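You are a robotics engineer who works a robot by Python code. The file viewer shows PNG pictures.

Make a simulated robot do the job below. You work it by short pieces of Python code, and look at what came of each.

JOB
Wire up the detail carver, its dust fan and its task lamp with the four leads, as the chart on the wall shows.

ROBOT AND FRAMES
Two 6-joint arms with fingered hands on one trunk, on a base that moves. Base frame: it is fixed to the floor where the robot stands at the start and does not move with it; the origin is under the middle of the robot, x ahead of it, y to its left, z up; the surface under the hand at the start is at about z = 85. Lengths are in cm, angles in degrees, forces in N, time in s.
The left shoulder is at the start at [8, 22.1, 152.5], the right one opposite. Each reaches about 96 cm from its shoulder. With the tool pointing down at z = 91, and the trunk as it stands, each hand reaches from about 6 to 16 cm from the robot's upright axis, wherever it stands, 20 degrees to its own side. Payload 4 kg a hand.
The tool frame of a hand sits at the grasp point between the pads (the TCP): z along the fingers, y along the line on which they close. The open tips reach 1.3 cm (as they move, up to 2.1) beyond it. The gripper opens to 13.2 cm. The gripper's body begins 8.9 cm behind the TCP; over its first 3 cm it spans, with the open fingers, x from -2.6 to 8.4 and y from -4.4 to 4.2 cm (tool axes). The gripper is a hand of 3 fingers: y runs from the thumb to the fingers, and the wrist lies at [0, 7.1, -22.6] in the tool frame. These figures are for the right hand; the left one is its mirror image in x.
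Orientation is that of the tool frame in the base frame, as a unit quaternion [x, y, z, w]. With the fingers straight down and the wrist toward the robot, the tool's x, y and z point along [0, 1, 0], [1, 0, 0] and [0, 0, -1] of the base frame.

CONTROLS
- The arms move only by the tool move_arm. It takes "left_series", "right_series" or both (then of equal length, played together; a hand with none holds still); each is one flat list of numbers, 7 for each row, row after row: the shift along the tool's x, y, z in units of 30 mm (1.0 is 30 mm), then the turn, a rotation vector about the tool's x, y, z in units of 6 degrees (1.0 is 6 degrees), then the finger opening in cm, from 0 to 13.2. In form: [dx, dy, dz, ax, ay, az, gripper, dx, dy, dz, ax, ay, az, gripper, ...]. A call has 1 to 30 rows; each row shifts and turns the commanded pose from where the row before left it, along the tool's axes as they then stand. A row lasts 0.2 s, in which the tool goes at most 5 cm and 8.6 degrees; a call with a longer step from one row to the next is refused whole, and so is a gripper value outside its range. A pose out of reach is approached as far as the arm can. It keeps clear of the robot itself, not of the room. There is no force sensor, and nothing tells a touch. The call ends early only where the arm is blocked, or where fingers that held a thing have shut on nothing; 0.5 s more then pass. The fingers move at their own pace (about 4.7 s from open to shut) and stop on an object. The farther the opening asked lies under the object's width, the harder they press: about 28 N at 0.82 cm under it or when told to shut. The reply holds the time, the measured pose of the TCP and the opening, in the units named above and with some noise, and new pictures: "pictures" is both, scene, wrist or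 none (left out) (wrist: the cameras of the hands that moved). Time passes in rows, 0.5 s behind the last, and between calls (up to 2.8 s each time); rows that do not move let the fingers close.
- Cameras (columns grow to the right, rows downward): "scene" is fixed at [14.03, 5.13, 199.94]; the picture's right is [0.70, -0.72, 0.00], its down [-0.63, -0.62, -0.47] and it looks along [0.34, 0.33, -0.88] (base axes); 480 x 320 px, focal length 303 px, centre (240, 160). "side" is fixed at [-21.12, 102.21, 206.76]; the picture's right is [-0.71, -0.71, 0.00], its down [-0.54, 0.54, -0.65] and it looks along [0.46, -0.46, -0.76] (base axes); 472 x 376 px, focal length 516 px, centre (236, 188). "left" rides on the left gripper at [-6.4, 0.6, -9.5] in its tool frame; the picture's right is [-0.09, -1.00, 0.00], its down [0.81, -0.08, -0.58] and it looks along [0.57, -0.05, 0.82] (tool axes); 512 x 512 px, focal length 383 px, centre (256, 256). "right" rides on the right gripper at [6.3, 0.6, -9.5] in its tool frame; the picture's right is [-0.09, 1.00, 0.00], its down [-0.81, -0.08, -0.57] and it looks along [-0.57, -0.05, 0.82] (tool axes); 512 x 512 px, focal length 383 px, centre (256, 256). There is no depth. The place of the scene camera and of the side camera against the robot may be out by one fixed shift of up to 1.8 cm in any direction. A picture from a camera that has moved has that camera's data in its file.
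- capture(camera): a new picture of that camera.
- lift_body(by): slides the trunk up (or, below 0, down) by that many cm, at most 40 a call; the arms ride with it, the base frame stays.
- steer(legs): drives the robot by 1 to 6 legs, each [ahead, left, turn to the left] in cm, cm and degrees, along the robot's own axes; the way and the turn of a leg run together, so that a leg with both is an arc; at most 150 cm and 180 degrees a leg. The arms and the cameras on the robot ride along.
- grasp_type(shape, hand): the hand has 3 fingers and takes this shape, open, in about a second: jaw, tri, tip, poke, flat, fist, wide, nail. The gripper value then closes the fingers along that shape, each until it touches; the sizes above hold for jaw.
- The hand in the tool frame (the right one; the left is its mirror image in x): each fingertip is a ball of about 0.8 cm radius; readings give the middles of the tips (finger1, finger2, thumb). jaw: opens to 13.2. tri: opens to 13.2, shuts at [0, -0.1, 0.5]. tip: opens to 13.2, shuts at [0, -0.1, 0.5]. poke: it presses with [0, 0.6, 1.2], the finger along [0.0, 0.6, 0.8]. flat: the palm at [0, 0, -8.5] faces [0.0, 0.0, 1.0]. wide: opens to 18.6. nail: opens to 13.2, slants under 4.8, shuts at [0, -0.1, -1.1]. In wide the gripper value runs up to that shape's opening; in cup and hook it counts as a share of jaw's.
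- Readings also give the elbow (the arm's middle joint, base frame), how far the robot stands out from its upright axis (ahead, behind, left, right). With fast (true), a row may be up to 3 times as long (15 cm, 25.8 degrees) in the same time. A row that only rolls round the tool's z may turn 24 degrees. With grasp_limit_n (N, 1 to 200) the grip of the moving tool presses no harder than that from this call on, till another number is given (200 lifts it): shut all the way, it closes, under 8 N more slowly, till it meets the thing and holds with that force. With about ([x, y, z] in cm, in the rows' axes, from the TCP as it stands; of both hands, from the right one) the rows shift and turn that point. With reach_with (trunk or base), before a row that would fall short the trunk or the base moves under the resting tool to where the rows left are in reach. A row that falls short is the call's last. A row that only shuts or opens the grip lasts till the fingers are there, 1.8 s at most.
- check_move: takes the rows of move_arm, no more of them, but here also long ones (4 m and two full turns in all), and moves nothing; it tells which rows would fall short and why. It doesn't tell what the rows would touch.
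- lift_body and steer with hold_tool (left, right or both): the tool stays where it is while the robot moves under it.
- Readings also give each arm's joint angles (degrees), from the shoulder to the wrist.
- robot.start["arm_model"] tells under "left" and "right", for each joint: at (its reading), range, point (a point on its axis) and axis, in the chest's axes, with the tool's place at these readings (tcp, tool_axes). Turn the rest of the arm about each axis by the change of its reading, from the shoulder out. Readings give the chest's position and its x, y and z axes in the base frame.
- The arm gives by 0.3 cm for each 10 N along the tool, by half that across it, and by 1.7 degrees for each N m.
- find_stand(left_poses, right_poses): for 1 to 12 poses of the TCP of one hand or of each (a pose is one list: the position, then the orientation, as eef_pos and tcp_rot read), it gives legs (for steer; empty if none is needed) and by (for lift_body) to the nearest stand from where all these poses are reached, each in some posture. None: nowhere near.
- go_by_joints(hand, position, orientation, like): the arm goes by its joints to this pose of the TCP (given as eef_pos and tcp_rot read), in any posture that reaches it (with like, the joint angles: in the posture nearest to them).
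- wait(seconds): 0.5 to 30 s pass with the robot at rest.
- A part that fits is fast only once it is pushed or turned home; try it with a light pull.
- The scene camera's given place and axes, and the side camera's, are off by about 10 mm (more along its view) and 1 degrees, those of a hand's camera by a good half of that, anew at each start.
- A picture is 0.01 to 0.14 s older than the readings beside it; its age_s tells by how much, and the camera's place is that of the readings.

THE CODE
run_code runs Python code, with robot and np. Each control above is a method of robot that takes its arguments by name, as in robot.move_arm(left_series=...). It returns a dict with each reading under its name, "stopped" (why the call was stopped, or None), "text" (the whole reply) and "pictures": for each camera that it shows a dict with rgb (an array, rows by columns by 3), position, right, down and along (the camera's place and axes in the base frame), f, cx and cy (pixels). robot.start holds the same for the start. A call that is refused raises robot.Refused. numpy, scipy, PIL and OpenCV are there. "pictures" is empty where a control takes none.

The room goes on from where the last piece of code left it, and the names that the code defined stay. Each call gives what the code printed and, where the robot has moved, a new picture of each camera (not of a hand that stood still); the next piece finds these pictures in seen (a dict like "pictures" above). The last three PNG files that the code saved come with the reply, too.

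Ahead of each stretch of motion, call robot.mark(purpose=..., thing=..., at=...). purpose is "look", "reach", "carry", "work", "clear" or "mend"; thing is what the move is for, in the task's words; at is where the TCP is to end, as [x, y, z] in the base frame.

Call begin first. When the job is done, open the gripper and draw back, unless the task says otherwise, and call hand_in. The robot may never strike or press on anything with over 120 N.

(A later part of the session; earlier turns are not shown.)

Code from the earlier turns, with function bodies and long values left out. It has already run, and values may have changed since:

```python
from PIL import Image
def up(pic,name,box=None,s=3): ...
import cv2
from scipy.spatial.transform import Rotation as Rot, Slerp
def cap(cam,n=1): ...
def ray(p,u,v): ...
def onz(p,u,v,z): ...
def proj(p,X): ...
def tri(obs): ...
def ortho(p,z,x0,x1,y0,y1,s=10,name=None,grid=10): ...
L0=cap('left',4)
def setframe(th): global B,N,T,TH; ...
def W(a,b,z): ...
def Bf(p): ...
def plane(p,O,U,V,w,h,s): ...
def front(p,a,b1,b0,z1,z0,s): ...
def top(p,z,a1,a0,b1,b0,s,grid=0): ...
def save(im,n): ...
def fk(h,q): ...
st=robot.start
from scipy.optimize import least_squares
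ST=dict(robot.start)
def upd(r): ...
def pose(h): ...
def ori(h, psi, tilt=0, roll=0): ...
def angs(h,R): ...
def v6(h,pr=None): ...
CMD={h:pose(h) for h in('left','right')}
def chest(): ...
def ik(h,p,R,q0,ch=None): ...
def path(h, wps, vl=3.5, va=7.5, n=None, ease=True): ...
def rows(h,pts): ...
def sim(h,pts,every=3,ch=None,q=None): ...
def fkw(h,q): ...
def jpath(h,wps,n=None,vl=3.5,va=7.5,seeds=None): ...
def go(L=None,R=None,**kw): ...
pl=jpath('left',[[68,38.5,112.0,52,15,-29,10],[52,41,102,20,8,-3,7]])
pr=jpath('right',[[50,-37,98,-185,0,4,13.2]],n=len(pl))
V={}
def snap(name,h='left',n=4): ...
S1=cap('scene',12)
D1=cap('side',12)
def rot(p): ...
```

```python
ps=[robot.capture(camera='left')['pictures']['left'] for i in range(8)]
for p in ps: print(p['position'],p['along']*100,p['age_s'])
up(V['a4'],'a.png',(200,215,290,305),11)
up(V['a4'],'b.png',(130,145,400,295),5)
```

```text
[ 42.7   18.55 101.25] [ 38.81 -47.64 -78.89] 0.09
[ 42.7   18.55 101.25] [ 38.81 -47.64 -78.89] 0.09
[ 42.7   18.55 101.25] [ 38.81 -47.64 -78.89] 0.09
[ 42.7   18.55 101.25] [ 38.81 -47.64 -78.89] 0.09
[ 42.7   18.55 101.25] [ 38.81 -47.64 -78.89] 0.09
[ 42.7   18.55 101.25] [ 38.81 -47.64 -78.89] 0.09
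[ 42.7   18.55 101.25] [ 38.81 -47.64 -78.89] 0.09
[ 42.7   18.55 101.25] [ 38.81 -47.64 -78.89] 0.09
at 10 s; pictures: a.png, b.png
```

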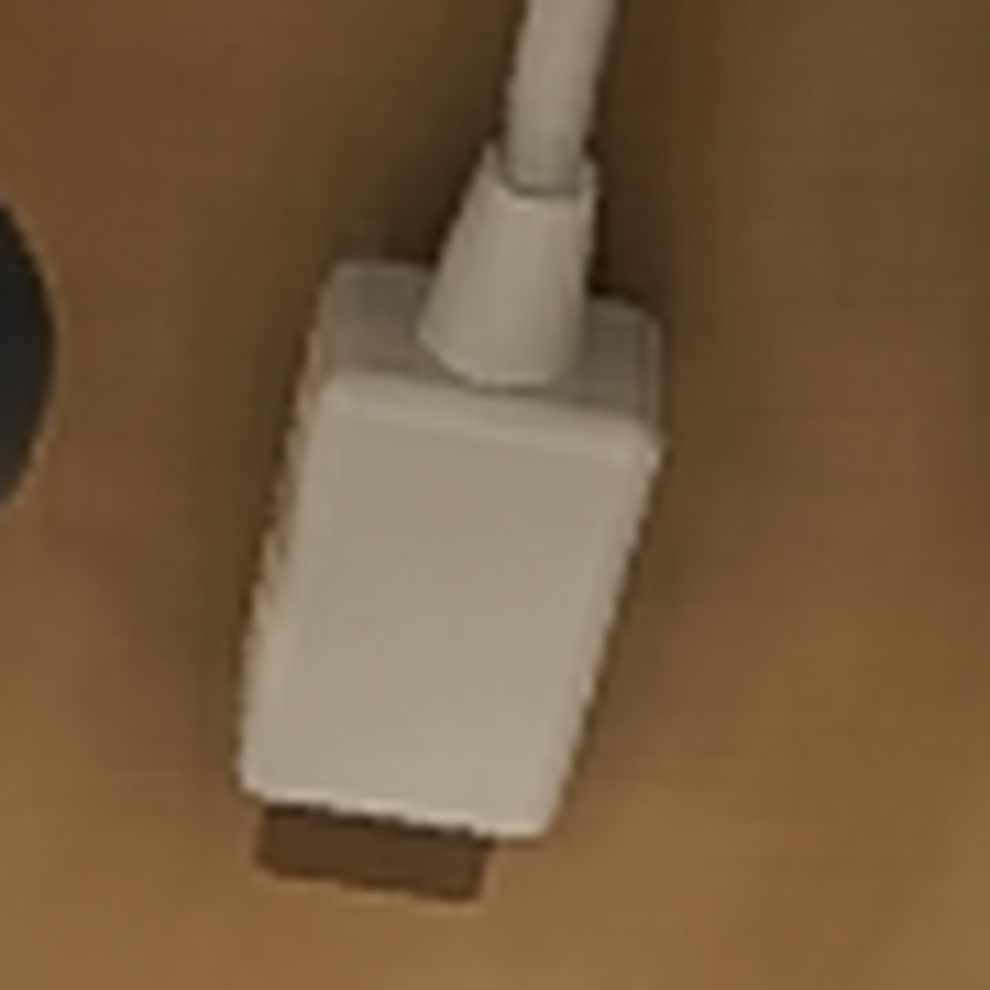

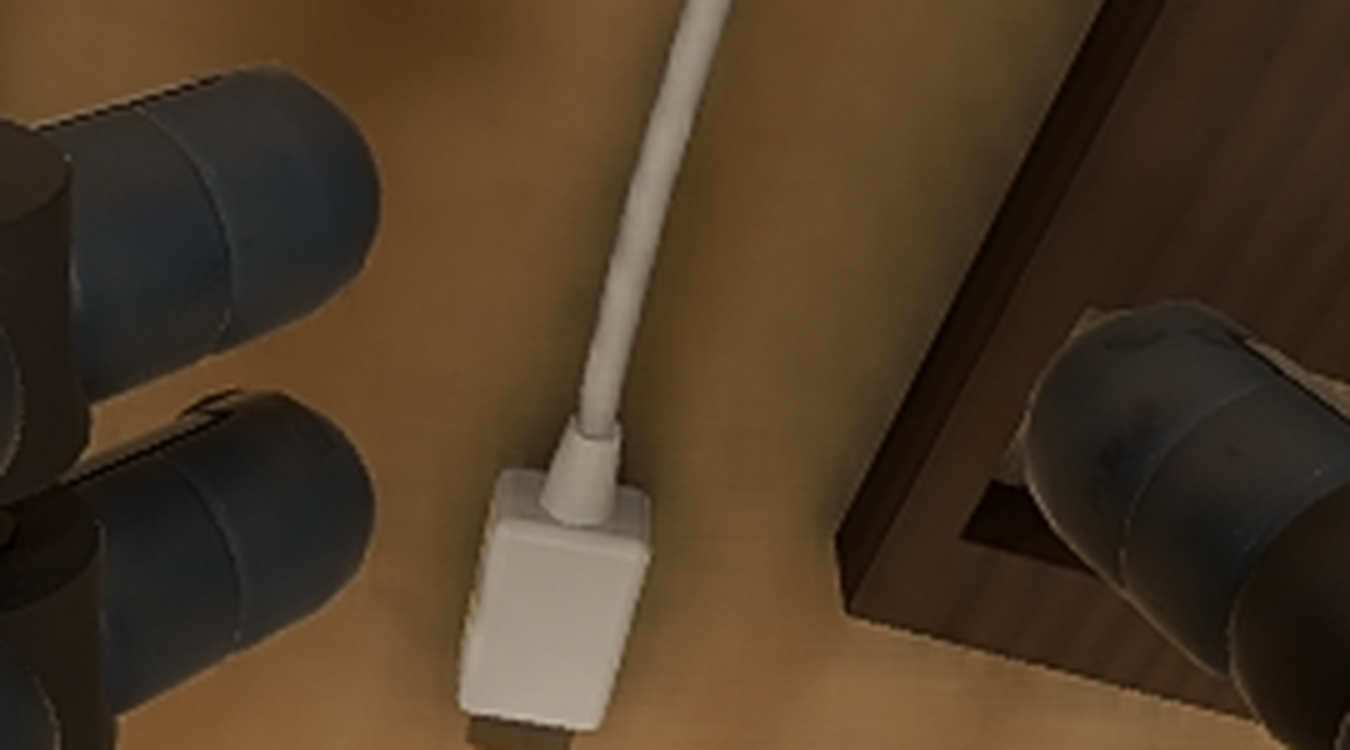

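```python
OBS={
'5V':{'a1':(134/2.5,400/2.5),'a2':(629.5/2,569/2)},
'dpFL':{'a1':(190/2.5,205/2.5),'a2':(628/2,425/2)},
'hFL':{'a1':(140/2.5,154/2.5),'a2':(593/2,408/2)},
'hFR':{'a1':(15/2.5,104/2.5),'a2':(506/2,407/2)},
'lh1':{'a1':(483/2.5,215/2.5),'a2':(850/2,342/2)},
'lh2':{'a1':(530/2.5,260/2.5),'a2':(912/2,366/2)},
'lh3':{'a1':(476/2.5,235/2.5),'a2':(862/2,366/2)},
's5a':{'a3':(338/2,553/2),'a4':(1097/2.5,298/2.5)},
's5b':{'a3':(357/2,569/2),'a4':(1149/2.5,319/2.5)},
's5c':{'a3':(313/2,589/2),'a4':(1076/2.5,432/2.5)},
's5d':{'a3':(295/2,574/2),'a4':(1022/2.5,414/2.5)},
'h2':{'a3':(287/2,633/2),'a4':(1065/2.5,573/2.5)},
}
def sheet(items,name,r=12,s=9,cols=6,gain=True):
    tiles=[]
    for lab,p,(u,v) in items:
        M=np.array([[1/s,0,u-r-.5+.5/s],[0,1/s,v-r-.5+.5/s]])
        t=cv2.warpAffine(p['rgb'],M,(2*r*s,2*r*s),flags=cv2.INTER_CUBIC|cv2.WARP_INVERSE_MAP)
        if gain:t=np.clip(t*(230/max(np.percentile(t,99),1)),0,255).astype(np.uint8)
        cv2.drawMarker(t,(r*s,r*s),(0,255,255),0,9,1);cv2.putText(t,lab,(2,12),0,.45,(0,255,0),1);tiles.append(t)
    while len(tiles)%cols:tiles.append(tiles[0]*0)
    save(np.vstack([np.hstack(tiles[i:i+cols]) for i in range(0,len(tiles),cols)]),name)
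sheet([(k+' '+v,V[v],uv) for k,o in OBS.items() for v,uv in o.items()],'a.png')
for k,o in OBS.items():
    X,e=tri([(V[v],*uv) for v,uv in o.items()]);print(k,Bf(X),e)
p=V['a4'];P_,R_=p['pose']
print([proj(p,P_+R_@t) for t in p['tips']])
```

```text
5V [62.86 29.9  88.3 ] [[0.4, -0.4], [-0.2, 0.5]]
dpFL [58.47 29.7  85.46] [[-0.1, 0.2], [0.1, -0.2]]
hFL [57.68 28.43 85.55] [[0.0, 0.0], [0.0, -0.0]]
hFR [57.84 25.45 85.4 ] [[0.9, -0.8], [-0.4, 1.0]]
lh1 [55.62 36.69 84.73] [[-0.0, 0.0], [0.0, -0.0]]
lh2 [55.62 38.22 86.07] [[-0.2, 0.2], [0.1, -0.3]]
lh3 [55.7  36.74 85.93] [[-0.3, 0.3], [0.2, -0.4]]
s5a [55.15 -1.29 85.46] [[0.7, 0.7], [-1.7, -0.4]]
s5b [56.19 -1.34 85.38] [[0.7, 0.9], [-2.1, -0.6]]
s5c [56.26 -3.51 85.26] [[0.8, 1.0], [-2.0, -0.6]]
s5d [55.24 -3.51 85.23] [[0.2, 0.2], [-0.4, -0.1]]
h2 [57.76 -6.26 85.2 ] [[1.1, 1.5], [-2.8, -1.1]]
[array([160.79, 196.73]), array([165.17, 263.92]), array([351.98, 249.15])]
at 10 s; pictures: a.png
```

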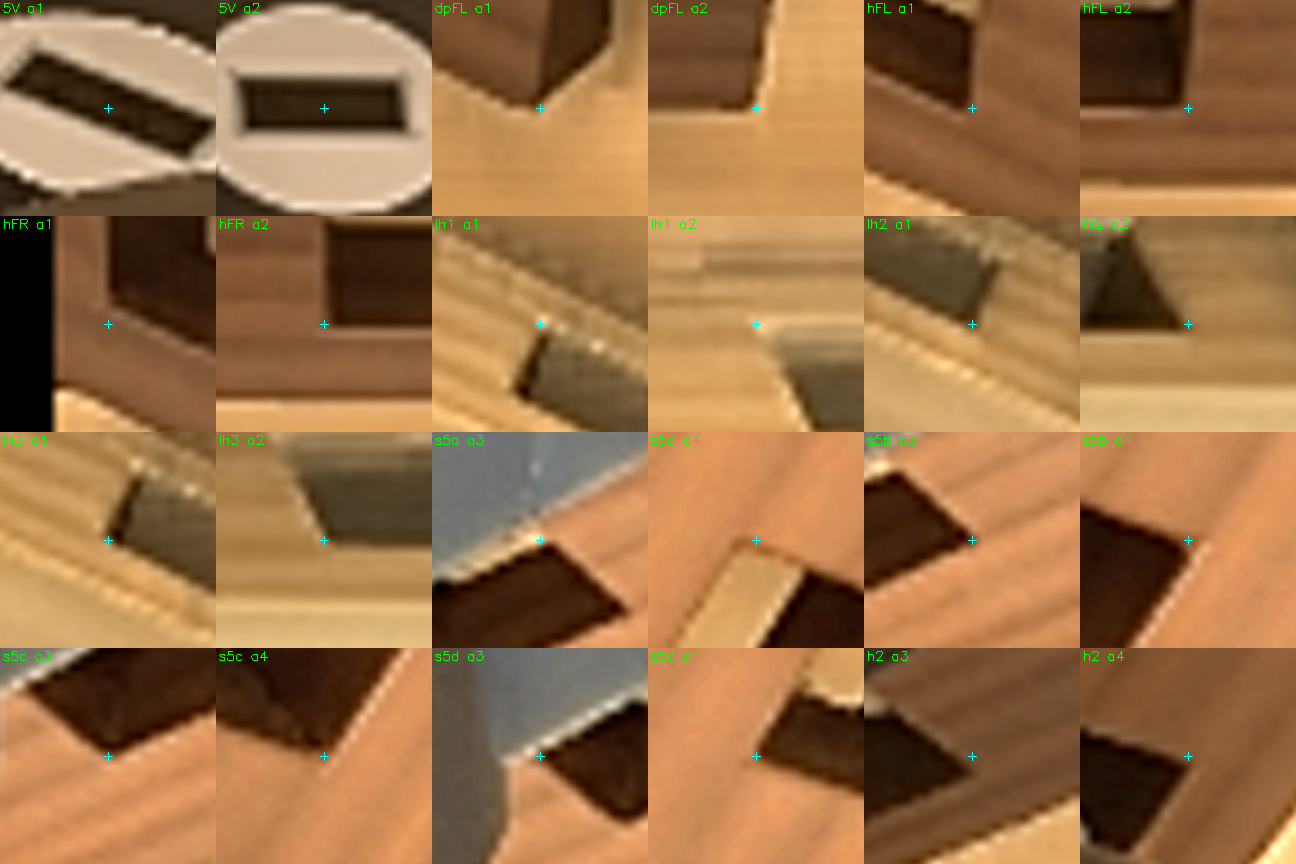

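```python
cor=[(.3,-.5),(0,-.4),(-.3,.2),(-.1,.1),(0,.2),(-.1,-.3),(0,-2.4),(.5,.1),(.5,.4),(.2,.4),(.3,-.2),(0,.7),(-.1,-.2),(.4,.5),(.9,0),(-1.4,0),(.1,-.1),(.8,.7),(0,.1),(0,.1),(-.2,-.1),(-.1,-.1),(.3,1.8),(.2,1.2)]
i=0
for k,o in OBS.items():
    for v in o: o[v]=tuple(np.add(o[v],cor[i]));i+=1
L0['pose']=(np.array(st['left_eef_pos']),Rot.from_quat(st['left_tcp_rot']).as_matrix());L0['tips']=np.array(st['left_fingertips']);L0['h']='left';V['a0']=L0
def camR(p): return Rot.from_matrix(np.stack([p['right'],p['down'],p['along']],1)).as_matrix()
def nominal(h):
    ks=[k for k in V if V[k]['h']==h]
    return np.mean([V[k]['pose'][1].T@(V[k]['position']-V[k]['pose'][0]) for k in ks],0),Rot.from_matrix([V[k]['pose'][1].T@camR(V[k]) for k in ks]).mean().as_matrix()
print(nominal('left'))
NOM={'left':(np.array([-6.35,.59,-9.48]),nominal('left')[1])}
from scipy.ndimage import map_coordinates,gaussian_filter
def radial(p,c,a0,a1,r0=15,r1=38):
    im=p['rgb'].astype(float);g=gaussian_filter(im[...,0]*1.0+im[...,1]*.5-im[...,2]*.8,.6)
    out=[]
    for a in np.radians(np.arange(a0,a1+1,10)):
        rr=np.arange(r0,r1,.1);u=c[0]+rr*np.cos(a);v=c[1]+rr*np.sin(a)
        s=map_coordinates(g,[v-.5,u-.5],order=3);j=np.argmax(np.gradient(s));out.append((u[j],v[j]))
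    return np.array(out)
SIL=[('a4',0,radial(V['a4'],(178,186),-100,60)),('a4',1,radial(V['a4'],(181,247),-90,60)),('a4',2,radial(V['a4'],(360,230),170,275)),
('a2',2,radial(V['a2'],(389,234),150,260)),('a3',0,radial(V['a3'],(167,185),-70,60)),('a1',2,radial(V['a1'],(401,234),150,290)),
('a0',0,radial(V['a0'],(27,172),-90,30,15,42)),('a0',1,radial(V['a0'],(45,238),-70,30)),('a0',2,radial(V['a0'],(492,243),170,290))]
im=[]
for k,i,e in SIL:
    c=e.mean(0).astype(int);x0=int(np.clip(c[0]-40,0,432));y0=c[1]-40
    t=cv2.resize(V[k]['rgb'][y0:y0+80,x0:x0+80],None,fx=5,fy=5,interpolation=cv2.INTER_CUBIC);t=np.clip(t*1.7,0,255).astype(np.uint8)
    for u,v in e: cv2.circle(t,(int((u-x0)*5),int((v-y0)*5)),2,(0,255,0),-1)
    im.append(t)
    D=np.array([ray(V[k],*x)[1] for x in e]);w=np.linalg.lstsq(D,np.ones(len(D)),rcond=None)[0];al=np.arccos(1/np.linalg.norm(w));w/=np.linalg.norm(w)
    X=V[k]['pose'][0]+V[k]['pose'][1]@V[k]['tips'][i];d=np.linalg.norm(X-V[k]['position'])
    tt=NOM['left'][1].T@(V[k]['tips'][i]-NOM['left'][0])
    print(k,i,'r',round(d*np.sin(al),2),camR(V[k]).T@w*np.linalg.norm(tt)-tt)
save(np.vstack([np.hstack(im[i:i+3]) for i in(0,3,6)]),'a.png')
```

```text
(array([-6.31,  0.6 , -9.46]), array([[-0.09,  0.81,  0.57],
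       [-1.  , -0.08, -0.05],
       [ 0.  , -0.57,  0.82]]))
a4 0 r 0.73 [ 0.56 -0.35  0.07]
a4 1 r 0.76 [ 0.5  -0.55  0.11]
a4 2 r 0.79 [ 0.26 -0.51 -0.09]
a2 2 r 0.78 [ 0.14 -0.49 -0.06]
a3 0 r 0.74 [ 0.66 -0.28  0.12]
a1 2 r 0.85 [ 0.23 -0.49 -0.1 ]
a0 0 r 0.78 [ 0.62 -0.35  0.32]
a0 1 r 0.81 [ 0.61 -0.5   0.34]
a0 2 r 0.84 [ 0.04 -0.51 -0.03]
at 10 s; pictures: a.png
```

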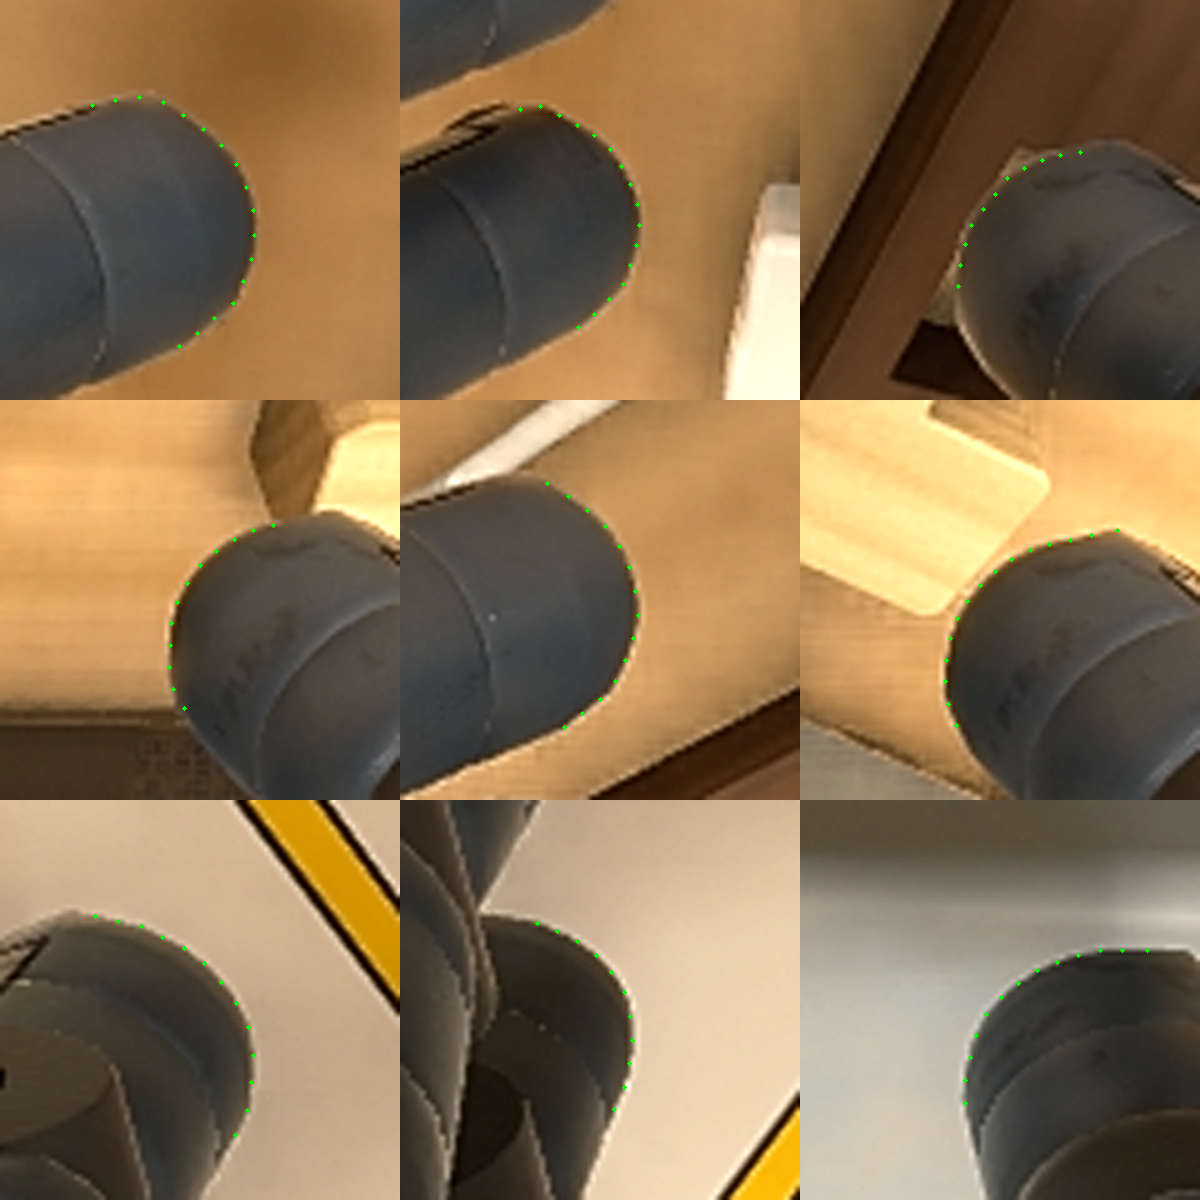

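```python
MNT={'left':np.zeros(6),'right':np.zeros(6)}
def cc(k,m=None,d=None):
    p=V[k] if isinstance(k,str) else k
    m=MNT[p['h']] if m is None else m
    if d is not None:m=m+d
    R=camR(p);R2=R@Rot.from_rotvec(np.radians(m[3:6])).as_matrix()
    q=dict(p);q.update(position=p['position']+R@m[:3],right=R2[:,0],down=R2[:,1],along=R2[:,2]);return q
def tcam(h,m=None):  # camera in the tool frame
    m=MNT[h] if m is None else m
    t,R=NOM[h];R2=R@Rot.from_rotvec(np.radians(m[3:6])).as_matrix()
    return dict(position=t+R@m[:3],right=R2[:,0],down=R2[:,1],along=R2[:,2],f=383.1,cx=256.,cy=256.)
def toolof(k):
    p=V[k];t,R=NOM[p['h']];Rt=camR(p)@R.T;return p['position']-Rt@t,Rt
LEVEL=[['dpFL','hFL','hFR','s5a','s5b','s5c','s5d','h2']]
def BA(h='left',sp=.04,sr=.06,usesil=True,verbose=True):
    names=[k for k,o in OBS.items() if V[list(o)[0]]['h']==h and len(o)>1];views=sorted({v for k in names for v in OBS[k]})
    X0=[tri([(cc(v),*uv) for v,uv in OBS[k].items()])[0] for k in names]
    def un(x): return x[:6],x[6:6+6*len(views)].reshape(-1,6),x[6+6*len(views):].reshape(-1,3)
    def f(x):
        m,d,X=un(x);C={v:cc(v,m,d[i]) for i,v in enumerate(views)};r=[m/[.5,.5,.5,.7,.7,.7],(d/[sp,sp,sp,sr,sr,sr]).ravel()]
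        for k,Xk in zip(names,X):
            for v,uv in OBS[k].items(): r.append((proj(C[v],Xk)-uv)/.4)
        for g in LEVEL:
            z=np.array([X[names.index(k)][2] for k in g if k in names])
            if len(z):r.append((z-z.mean())/.02)
        if usesil:
            tc=tcam(h,m)
            for k,i,e in SIL:
                if V[k]['h']!=h: continue
                D=tc['along']+np.outer(e[:,0]-256,tc['right'])/383.1+np.outer(e[:,1]-256,tc['down'])/383.1;D/=np.linalg.norm(D,axis=1)[:,None]
                r.append((np.linalg.norm(np.cross(D,V[k]['tips'][i]-tc['position']),axis=1)-.8)/.15)
        return np.concatenate(r)
    s=least_squares(f,np.r_[MNT[h],np.zeros(6*len(views)),np.ravel(X0)])
    m,d,X=un(s.x);sd=np.sqrt(np.diag(np.linalg.inv(s.jac.T@s.jac)))
    print('m',m,'sd',sd[:6],'chi2',2*s.cost,len(s.fun)-len(s.x))
    if verbose:
        for v,dd in zip(views,d):print(v,dd)
        for k,Xk in zip(names,X):print(k,Bf(Xk))
    return m,dict(zip(names,X)),dict(zip(views,d))
BA(usesil=False,verbose=False)
MNT['left'],PT,DV=BA()
for k in['a1','a2','a3','a4']: print(v6('left',toolof(k)),v6('left',V[k]['pose']),v6('left',V[k]['cmd']))
c=cc('a4')
for z in(85,85.3,85.6):
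    print(z,[Bf(onz(c,200+u/11,215+v/11,z)) for u,v in[(325,370),(662,425),(545,842),(238,792)]])
```

```text
m [ 0.08 -0.25 -0.27 -1.01  0.3  -0.25] sd [0.19 0.36 0.39 0.33 0.31 0.26] chi2 28.798555410792467 20
m [-0.42  0.37 -0.77 -0.72 -0.01  0.39] sd [0.06 0.06 0.06 0.24 0.26 0.14] chi2 51.23371016497332 142
a1 [-0.04 -0.01 -0.01  0.02 -0.04  0.01]
a2 [ 0.04  0.02 -0.02 -0.02  0.05 -0.01]
a3 [ 0.03 -0.01 -0.    0.    0.04 -0.01]
a4 [-0.02  0.01  0.03 -0.01 -0.03  0.01]
5V [62.87 29.56 89.33]
dpFL [58.56 29.39 86.44]
hFL [57.79 28.12 86.44]
hFR [57.77 25.19 86.44]
lh1 [55.76 36.44 85.72]
lh2 [55.7  37.92 87.14]
lh3 [55.75 36.44 87.03]
s5a [54.78 -1.5  86.44]
s5b [55.86 -1.54 86.45]
s5c [55.83 -3.66 86.44]
s5d [54.75 -3.62 86.43]
h2 [57.39 -6.44 86.44]
[ 52.08  40.96 102.03  19.83   8.32  -3.21] [ 51.9   40.89 102.03  19.76   8.41  -3.07] [ 52.  41. 102.  20.   8.  -3.]
[49.68 25.92 98.13 -5.74 10.17  0.24] [49.68 26.02 98.33 -5.78 10.11  0.21] [50. 26. 98. -6. 10.  0.]
[ 48.79   9.98  95.11 -38.06   8.16   0.29] [ 48.72   9.93  95.09 -37.98   8.19   0.25] [ 49.  10.  95. -38.   8.   0.]
[ 48.59  -5.07  92.1  -77.79   2.82   0.26] [ 48.59  -5.11  92.05 -77.75   2.76   0.17] [ 48.8  -5.   92.  -78.    3.    0. ]
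85 [array([ 48.6 , -11.46,  85.  ]), array([ 50.35, -11.3 ,  85.  ]), array([ 50.62, -14.33,  85.  ]), array([ 48.88, -14.46,  85.  ])]
85.3 [array([ 48.55, -11.23,  85.3 ]), array([ 50.28, -11.08,  85.3 ]), array([ 50.54, -14.05,  85.3 ]), array([ 48.84, -14.18,  85.3 ])]
85.6 [array([ 48.51, -11.01,  85.6 ]), array([ 50.2 , -10.85,  85.6 ]), array([ 50.46, -13.77,  85.6 ]), array([ 48.79, -13.9 ,  85.6 ])]
at 10 s; pictures: none, as the robot has not moved
```

```python
go(path('left',[[49.35,-11.3,89.2,-85,3,0,3.2]]));snap('a5')
print(v6('left',toolof('a5')))
up(V['a5'],'a.png',(170,90,370,290),6)
tc=tcam('left');t2=dict(tc);t2['position']=tc['position']-[2.4,0,0]
print(tri([(tc,278/2.5,445/2.5),(t2,312/2.5,630/2.5)]))
```

```text
left cmd [ 49.35 -11.3   89.2  -85.     3.     0.  ] meas [ 49.33 -11.34  89.44 -85.21   2.91   0.32] grip 3.17 q [ -25.5    0.7   90.5  -32.3  -65.5 -120. ] 
  tips [[-1.15, 2.43, 0.55], [1.16, 2.48, 0.55], [-0.05, -2.55, 0.46]]
[ 49.32 -11.29  89.33 -85.01   2.96   0.19]
(array([-1.92,  4.37, -0.95]), [[1.6, -0.2], [-1.4, 0.2]])
at 11 s; pictures: scene, left, side, a.png
```

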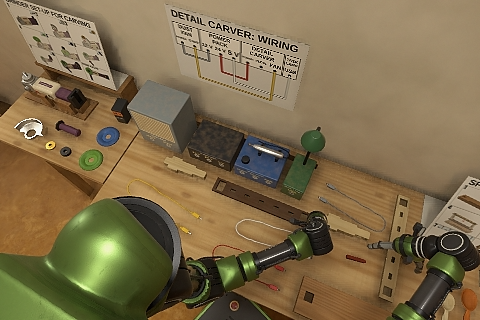

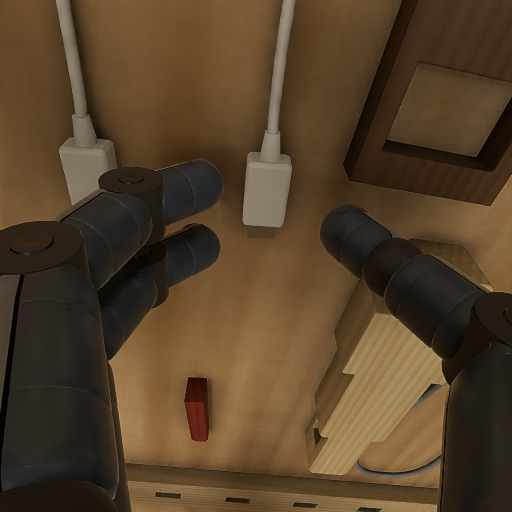

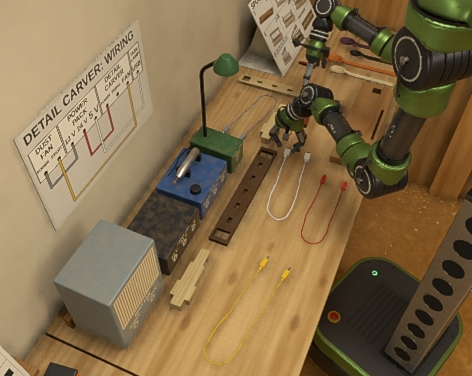

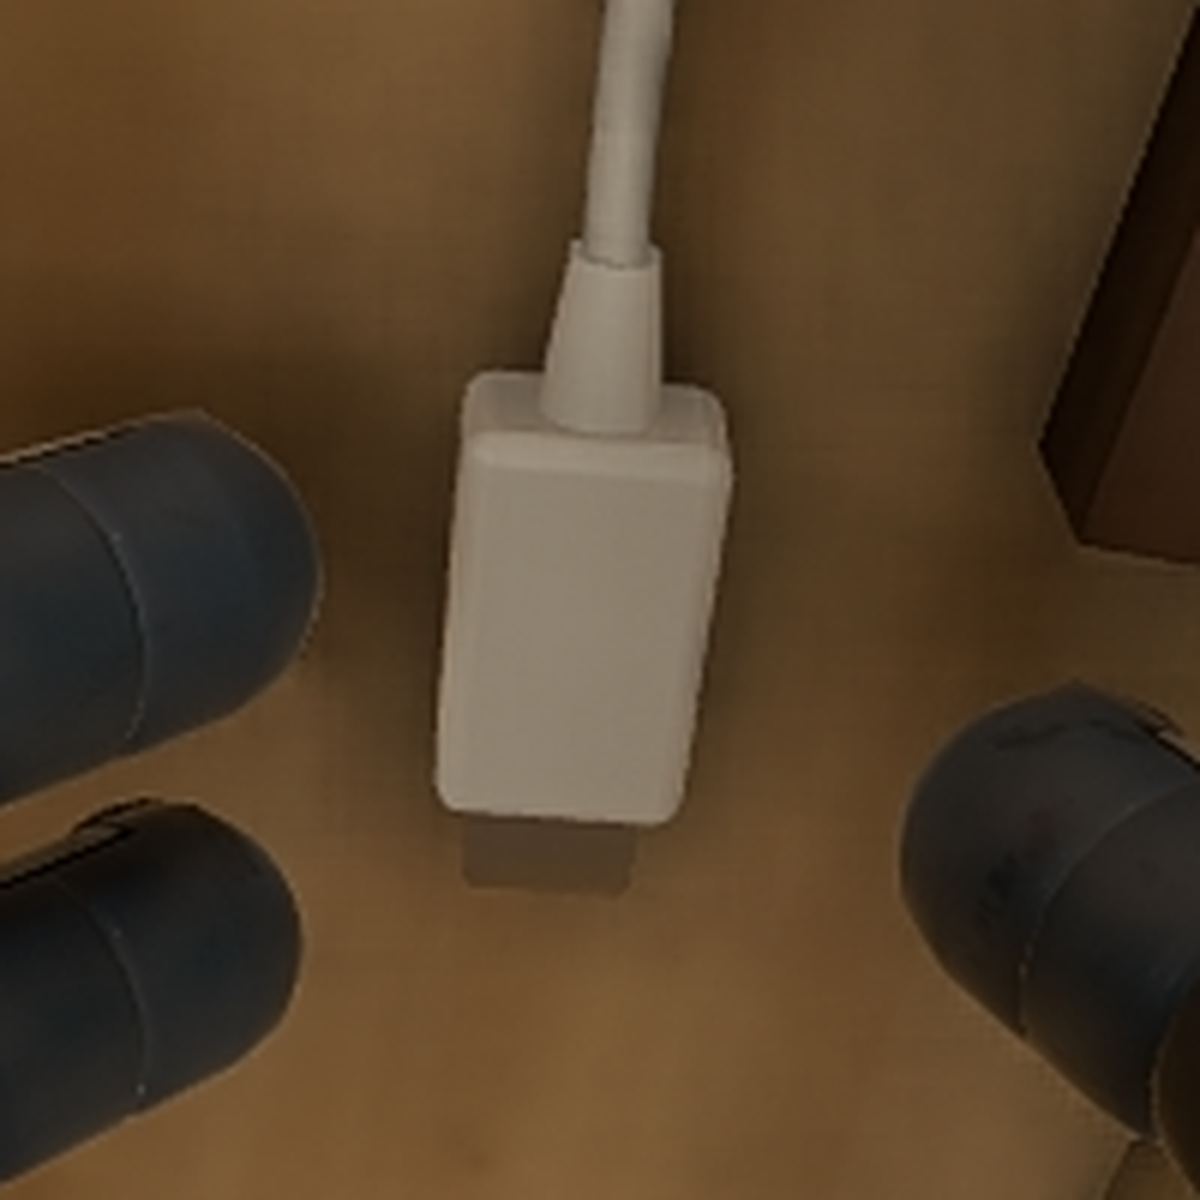

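```python
from scipy.spatial import ConvexHull
def cp(pts,o,s): return np.array(pts,float)/s+o
OBS['dpNRb']={'a4':(743/2.5,634/2.5),'a5':tuple(cp((1037,447),(170,90),6))}
OBS['dpNRt']={'a4':(749/2.5,668/2.5),'a5':tuple(cp((1081,545),(170,90),6))}
OBS['tg1']={'a4':tuple(cp((252,868),(200,215),11)),'a5':tuple(cp((463,885),(170,90),6))}
OBS['tg2']={'a4':tuple(cp((478,904),(200,215),11)),'a5':tuple(cp((629,896),(170,90),6))}
OBS['h3']={'a4':(806/2.5,631/2.5),'a5':(384,150.5)}
LEVEL[0]+=['dpNRt','h3']
MNT['left'],PT,DV=BA()
sph=np.array([[np.cos(a)*np.cos(e),np.sin(a)*np.cos(e),np.sin(e)] for a in np.linspace(0,np.pi/2,4) for e in np.linspace(0,np.pi/2,4)])
def rbox(L,Wd,H,r=.13): # origin: middle of the front face, x forward
    return np.vstack([(sph*r+[L/2-r,Wd/2-r,H/2-r])*[i,j,k]+[-L/2,0,0] for i in(1,-1) for j in(1,-1) for k in(1,-1)])
def silres(c,P3,pts):
    e=ConvexHull(proj(c,P3)).equations;return (np.asarray(pts)@e[:,:2].T+e[:,2]).max(1)
def Rb(psi,tilt=0,roll=0): return B@Rot.from_euler('ZYX',[psi,-tilt,roll],degrees=True).as_matrix()
s5=cp([(457,470),(447,620),(438,770),(470,812),(650,825),(688,790),(710,630),(731,480),(500,372),(690,385),(463,400),(726,420)],(170,90),6)
s4=cp([(270,803),(520,838),(560,800),(605,630),(655,460),(360,262),(620,300),(661,380),(240,770),(310,340),(265,570)],(200,215),11)
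c4=cc('a4',d=DV['a4']);c5=cc('a5',d=DV['a5'])
def f(x):
    P3=rbox(*x[4:7])@Rb(x[3]).T+W(*x[:3]);return np.r_[silres(c4,P3,s4),silres(c5,P3,s5)]
s=least_squares(f,[49.5,-13.5,85.7,-85,2.9,1.6,.9]);print(s.x,s.fun)
print([Bf(onz(c5,*cp(u,(170,90),6),s.x[2])) for u in[(572,243),(660,250)]])
```

```text
m [-0.45  0.38 -0.76 -0.67  0.11  0.35] sd [0.06 0.05 0.06 0.21 0.22 0.14] chi2 61.30533681806686 149
a1 [-0.04 -0.02 -0.01  0.03 -0.05  0.01]
a2 [ 0.04  0.02 -0.02 -0.03  0.05 -0.01]
a3 [ 0.03 -0.01 -0.01 -0.    0.04 -0.01]
a4 [ 0.   -0.    0.03  0.01 -0.01  0.  ]
a5 [-0.02  0.01  0.   -0.01 -0.01  0.  ]
5V [62.85 29.6  89.33]
dpFL [58.54 29.42 86.45]
hFL [57.78 28.14 86.45]
hFR [57.75 25.22 86.45]
lh1 [55.72 36.45 85.75]
lh2 [55.66 37.93 87.17]
lh3 [55.72 36.45 87.06]
s5a [54.79 -1.46 86.46]
s5b [55.87 -1.5  86.46]
s5c [55.84 -3.61 86.45]
s5d [54.76 -3.58 86.45]
h2 [57.4  -6.38 86.46]
dpNRb [ 52.15 -10.32  85.48]
dpNRt [ 52.29 -10.48  86.45]
tg1 [ 48.99 -14.16  85.84]
tg2 [ 50.18 -13.97  85.94]
h3 [53.07 -9.15 86.46]
[ 49.51 -13.17  85.83 -84.33   2.79   1.68   1.1 ] [ 0.23  0.11 -0.45 -0.54 -0.2  -0.17  0.2  -0.01 -0.2   0.25  0.14  0.    0.03  0.07 -0.26  0.06  0.44  0.21  0.05 -0.08  0.01 -0.23  0.16]
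[array([48.88, -9.39, 85.83]), array([49.41, -9.34, 85.83])]
at 11 s; pictures: none, as the robot has not moved
```

```python
go(path('left',[[49.3,-11.17,86.65,-84.3,4,0,2.5]],vl=1.6));snap('a6')
print(v6('left',toolof('a6')))
up(V['a6'],'a.png',(170,90,370,290),6)
```

```text
left cmd [ 49.3  -11.17  86.65 -84.3    4.     0.  ] meas [ 49.18 -11.31  86.73 -84.19   3.93   0.37] grip 2.48 q [ -25.4    0.7   86.1  -33.6  -61.6 -116. ] 
  tips [[-1.15, 1.99, 0.59], [1.2, 2.05, 0.62], [0.01, -2.08, 0.24]]
[ 49.22 -11.37  86.74 -84.19   3.89   0.5 ]
at 12 s; pictures: scene, left, side, a.png
```

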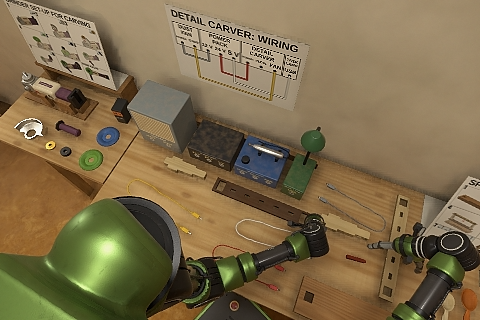

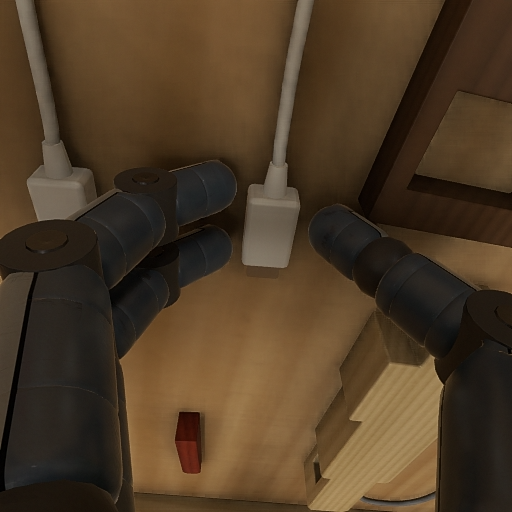

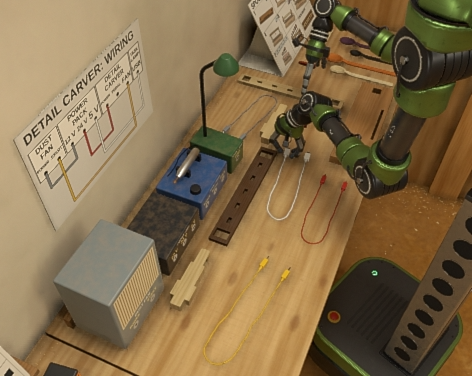

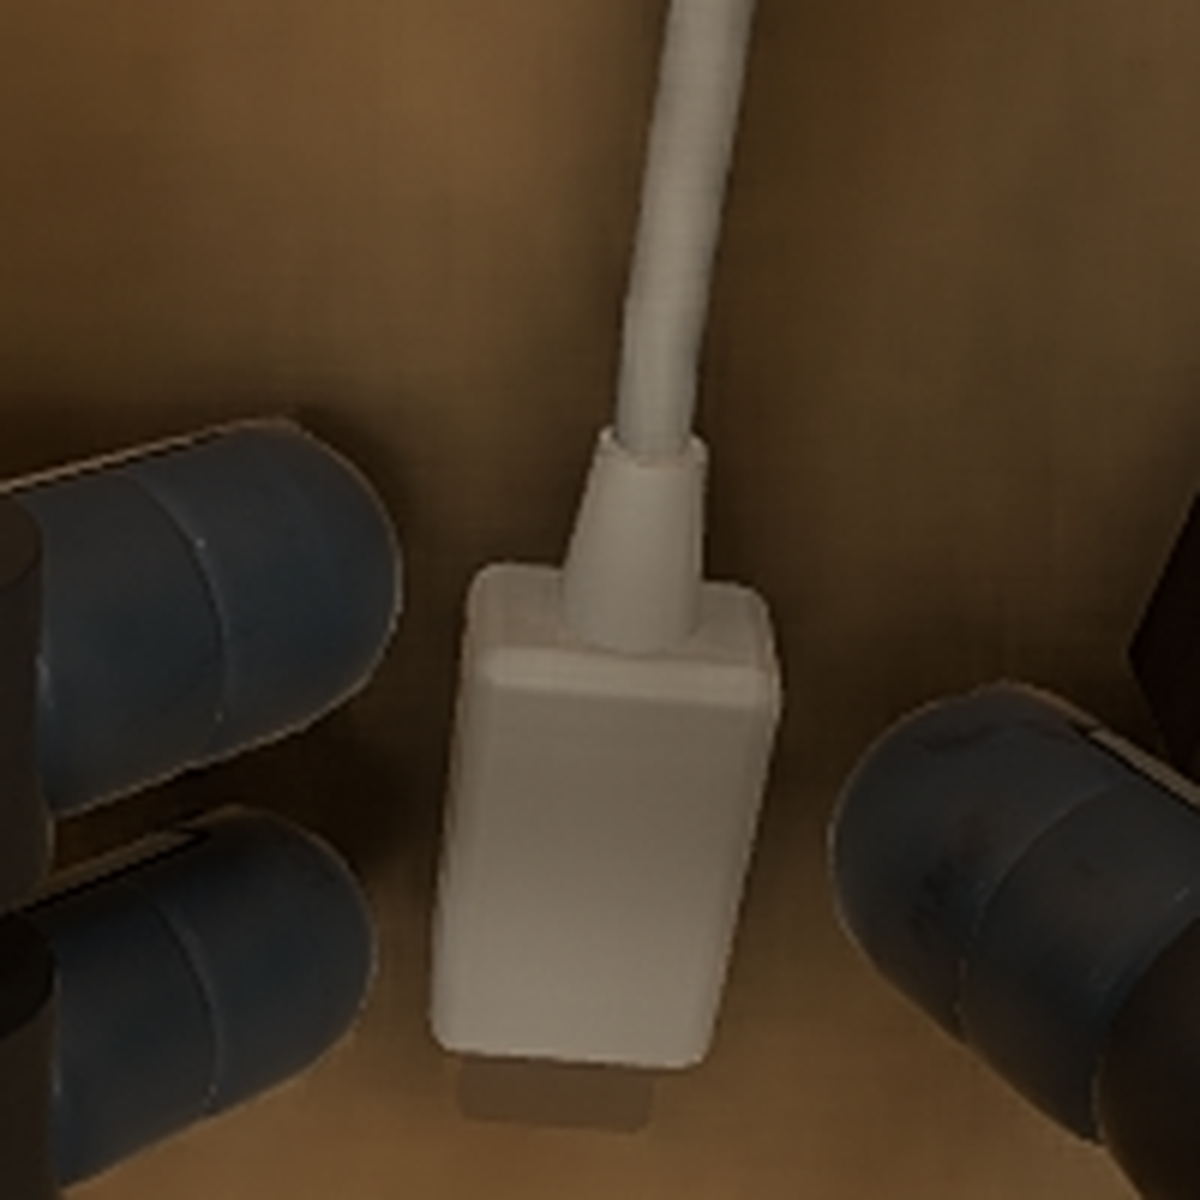

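```python
s6=cp([(433,1000),(470,1055),(670,1068),(716,1020),(745,870),(776,715),(510,563),(735,585),(469,595),(771,620),(450,760)],(170,90),6)
c6=cc('a6')
def f(x):
    P3=rbox(*x[4:7])@Rb(x[3]).T+W(*x[:3]);return np.r_[silres(c4,P3,s4),silres(c5,P3,s5),silres(c6,P3,s6)]
s=least_squares(f,[49.5,-13.5,85.7,-85,2.9,1.6,.9]);print(s.x,s.fun)
P_,R_=toolof('a6');print('front face in tool',R_.T@(W(*s.x[:3])-P_))
print(proj(c6,PT['dpNRb']),cp((1127,655),(170,90),6),proj(c6,PT['h3']),proj(c6,PT['tg1']),cp((458,1119),(170,90),6))
print([Bf(P_+R_@t) for t in V['a6']['tips']])
```

```text
[ 49.49 -13.19  85.84 -84.51   2.8    1.67   1.07] [-0.01 -0.17 -0.04 -0.18  0.12  0.31  0.74  0.36 -0.49  0.13 -0.06 -0.21 -0.25 -0.3  -0.65 -0.4   1.02  0.71  0.49  0.56  0.74 -0.41  0.71  0.46  0.59  0.54 -0.59 -0.71
 -0.65 -0.56 -1.2   0.11 -0.73  0.73]
front face in tool [ 1.77 -0.07  1.03]
[360.11 197.95] [357.83 199.17] [410.16 186.67] [247.08 275.5 ] [246.33 276.5 ]
[array([ 47.14, -10.47,  86.05]), array([ 47.31, -12.82,  86.18]), array([ 51.3 , -11.19,  86.52])]
at 12 s; pictures: none, as the robot has not moved
```

```python
go([[49.22,-10.98,86.55,-84.4,4,-1.5,2.1],[49.22,-10.98,86.38,-84.4,4,-3,2.1]]);snap('a7')
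print(v6('left',toolof('a7')))
P_,R_=toolof('a7');print('front face in tool',R_.T@(W(*s.x[:3])-P_));print([Bf(P_+R_@t) for t in V['a7']['tips']])
up(V['a7'],'a.png',(170,90,370,290),6)
```

```text
left cmd [ 49.22 -10.98  86.38 -84.4    4.    -3.  ] meas [ 48.91 -11.14  86.53 -84.35   4.07  -2.49] grip 2.09 q [ -23.8    1.2   85.5  -29.7  -61.9 -119.1] 
  tips [[-1.15, 1.84, 0.48], [1.22, 1.9, 0.47], [0.09, -1.8, 0.2]]
[ 49.08 -11.02  86.46 -84.38   4.02  -2.57]
front face in tool [ 2.15 -0.23  0.77]
[array([ 47.12, -10.09,  85.98]), array([ 47.29, -12.45,  86.16]), array([ 50.87, -10.96,  86.19])]
at 13 s; pictures: scene, left, side, a.png
```

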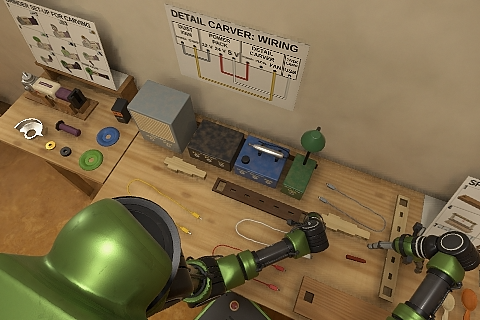

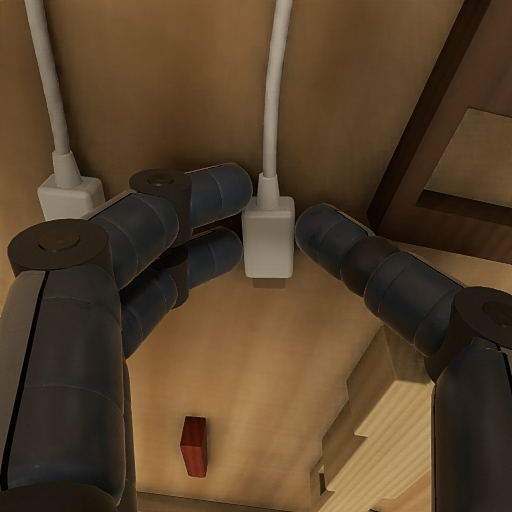

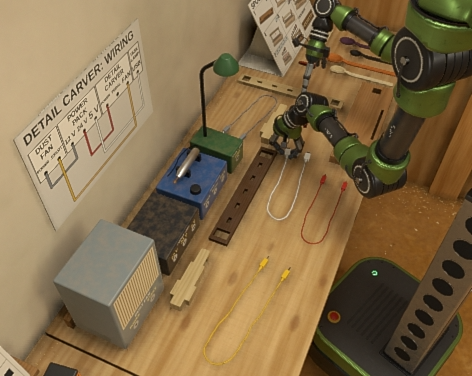

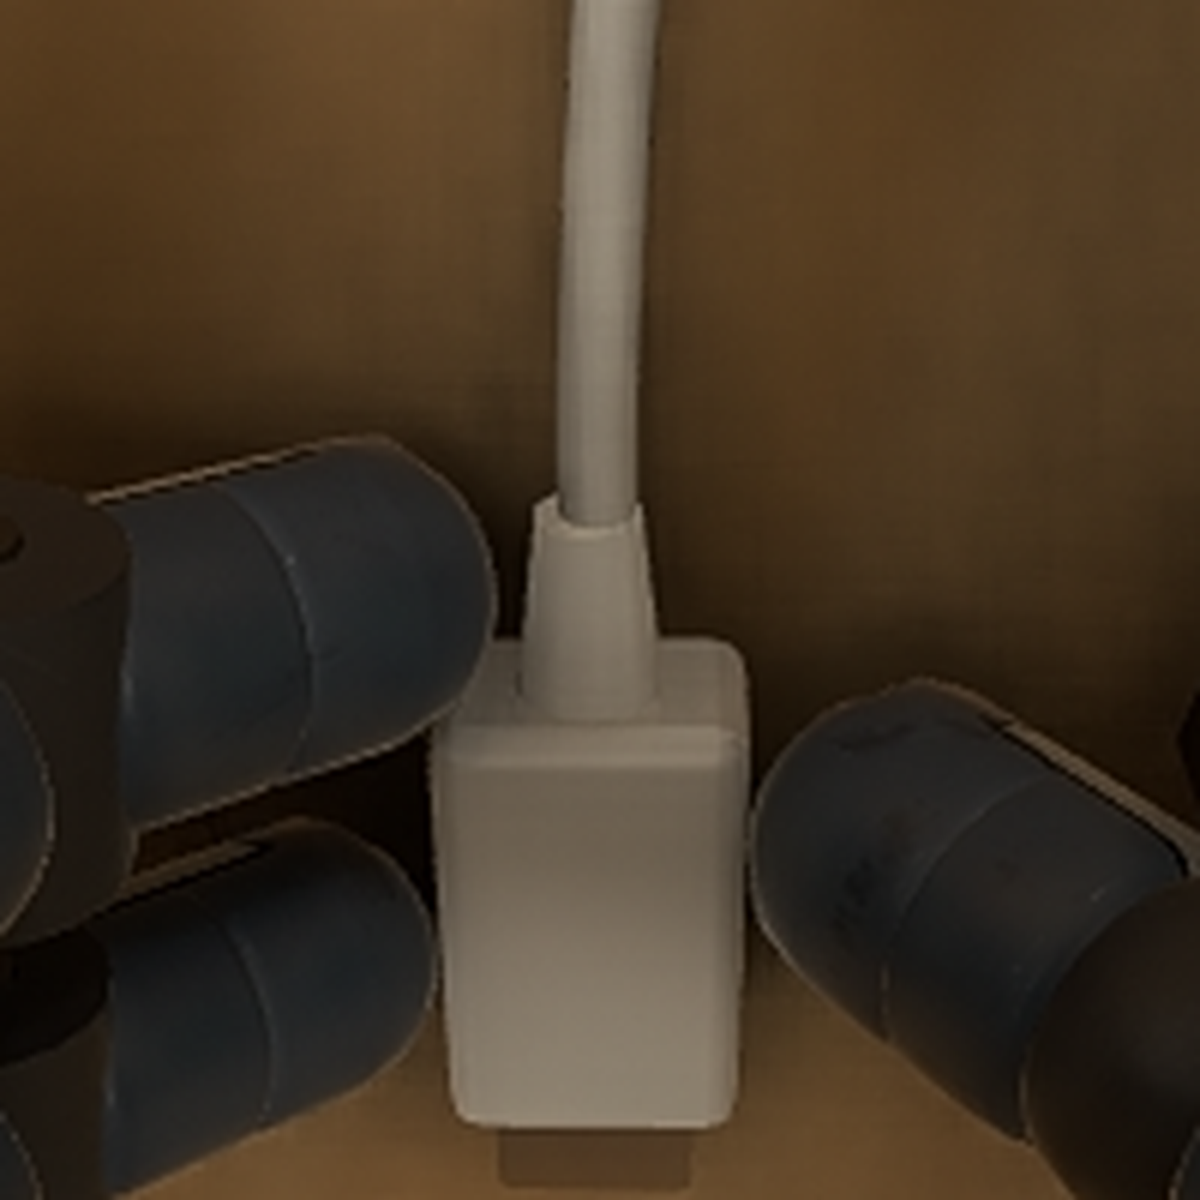

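```python
def rd():
    r=robot.wait(seconds=.5);upd(r)
    for h in('left',):print(ST['clock'],v6(h),ST[h+'_grip_width'],ST[h+'_fingertips'])
print(ST['clock']);rd();snap('a8');print(v6('left',toolof('a8')))
def over(k,name,P3s=[],box=(170,90,370,290),s=6,tips=True):
    p=V[k];im=np.array(Image.fromarray(p['rgb']).crop(box).resize(((box[2]-box[0])*s,(box[3]-box[1])*s),Image.LANCZOS));im=np.clip(im*1.4,0,255).astype(np.uint8)
    tc=tcam(p['h']);ball=np.vstack([sph*[i,j,k] for i in(1,-1) for j in(1,-1) for k in(1,-1)])*.8
    uvs=[proj(tc,ball+t) for t in p['tips']] if tips else []
    uvs+=[proj(cc(k),P3) for P3 in P3s]
    for uv in uvs:
        uv=uv[ConvexHull(uv).vertices];cv2.polylines(im,[((uv-box[:2])*s).round().astype(np.int32)],True,(0,255,0),1)
    save(im,name)
over('a8','a.png',[rbox(*s.x[4:7])@Rb(s.x[3]).T+W(*s.x[:3])]);over('a6','b.png',[rbox(*s.x[4:7])@Rb(s.x[3]).T+W(*s.x[:3])])
```

```text
13.1
13.6 [ 48.9  -11.08  86.57 -84.44   4.07  -2.49] 1.87 [[-1.2, 1.88, 0.63], [1.2, 1.87, 0.58], [-0.06, -1.88, 0.4]]
[ 48.96 -11.09  86.58 -84.42   4.03  -2.4 ]
at 14 s; pictures: scene, side, a.png, b.png
```

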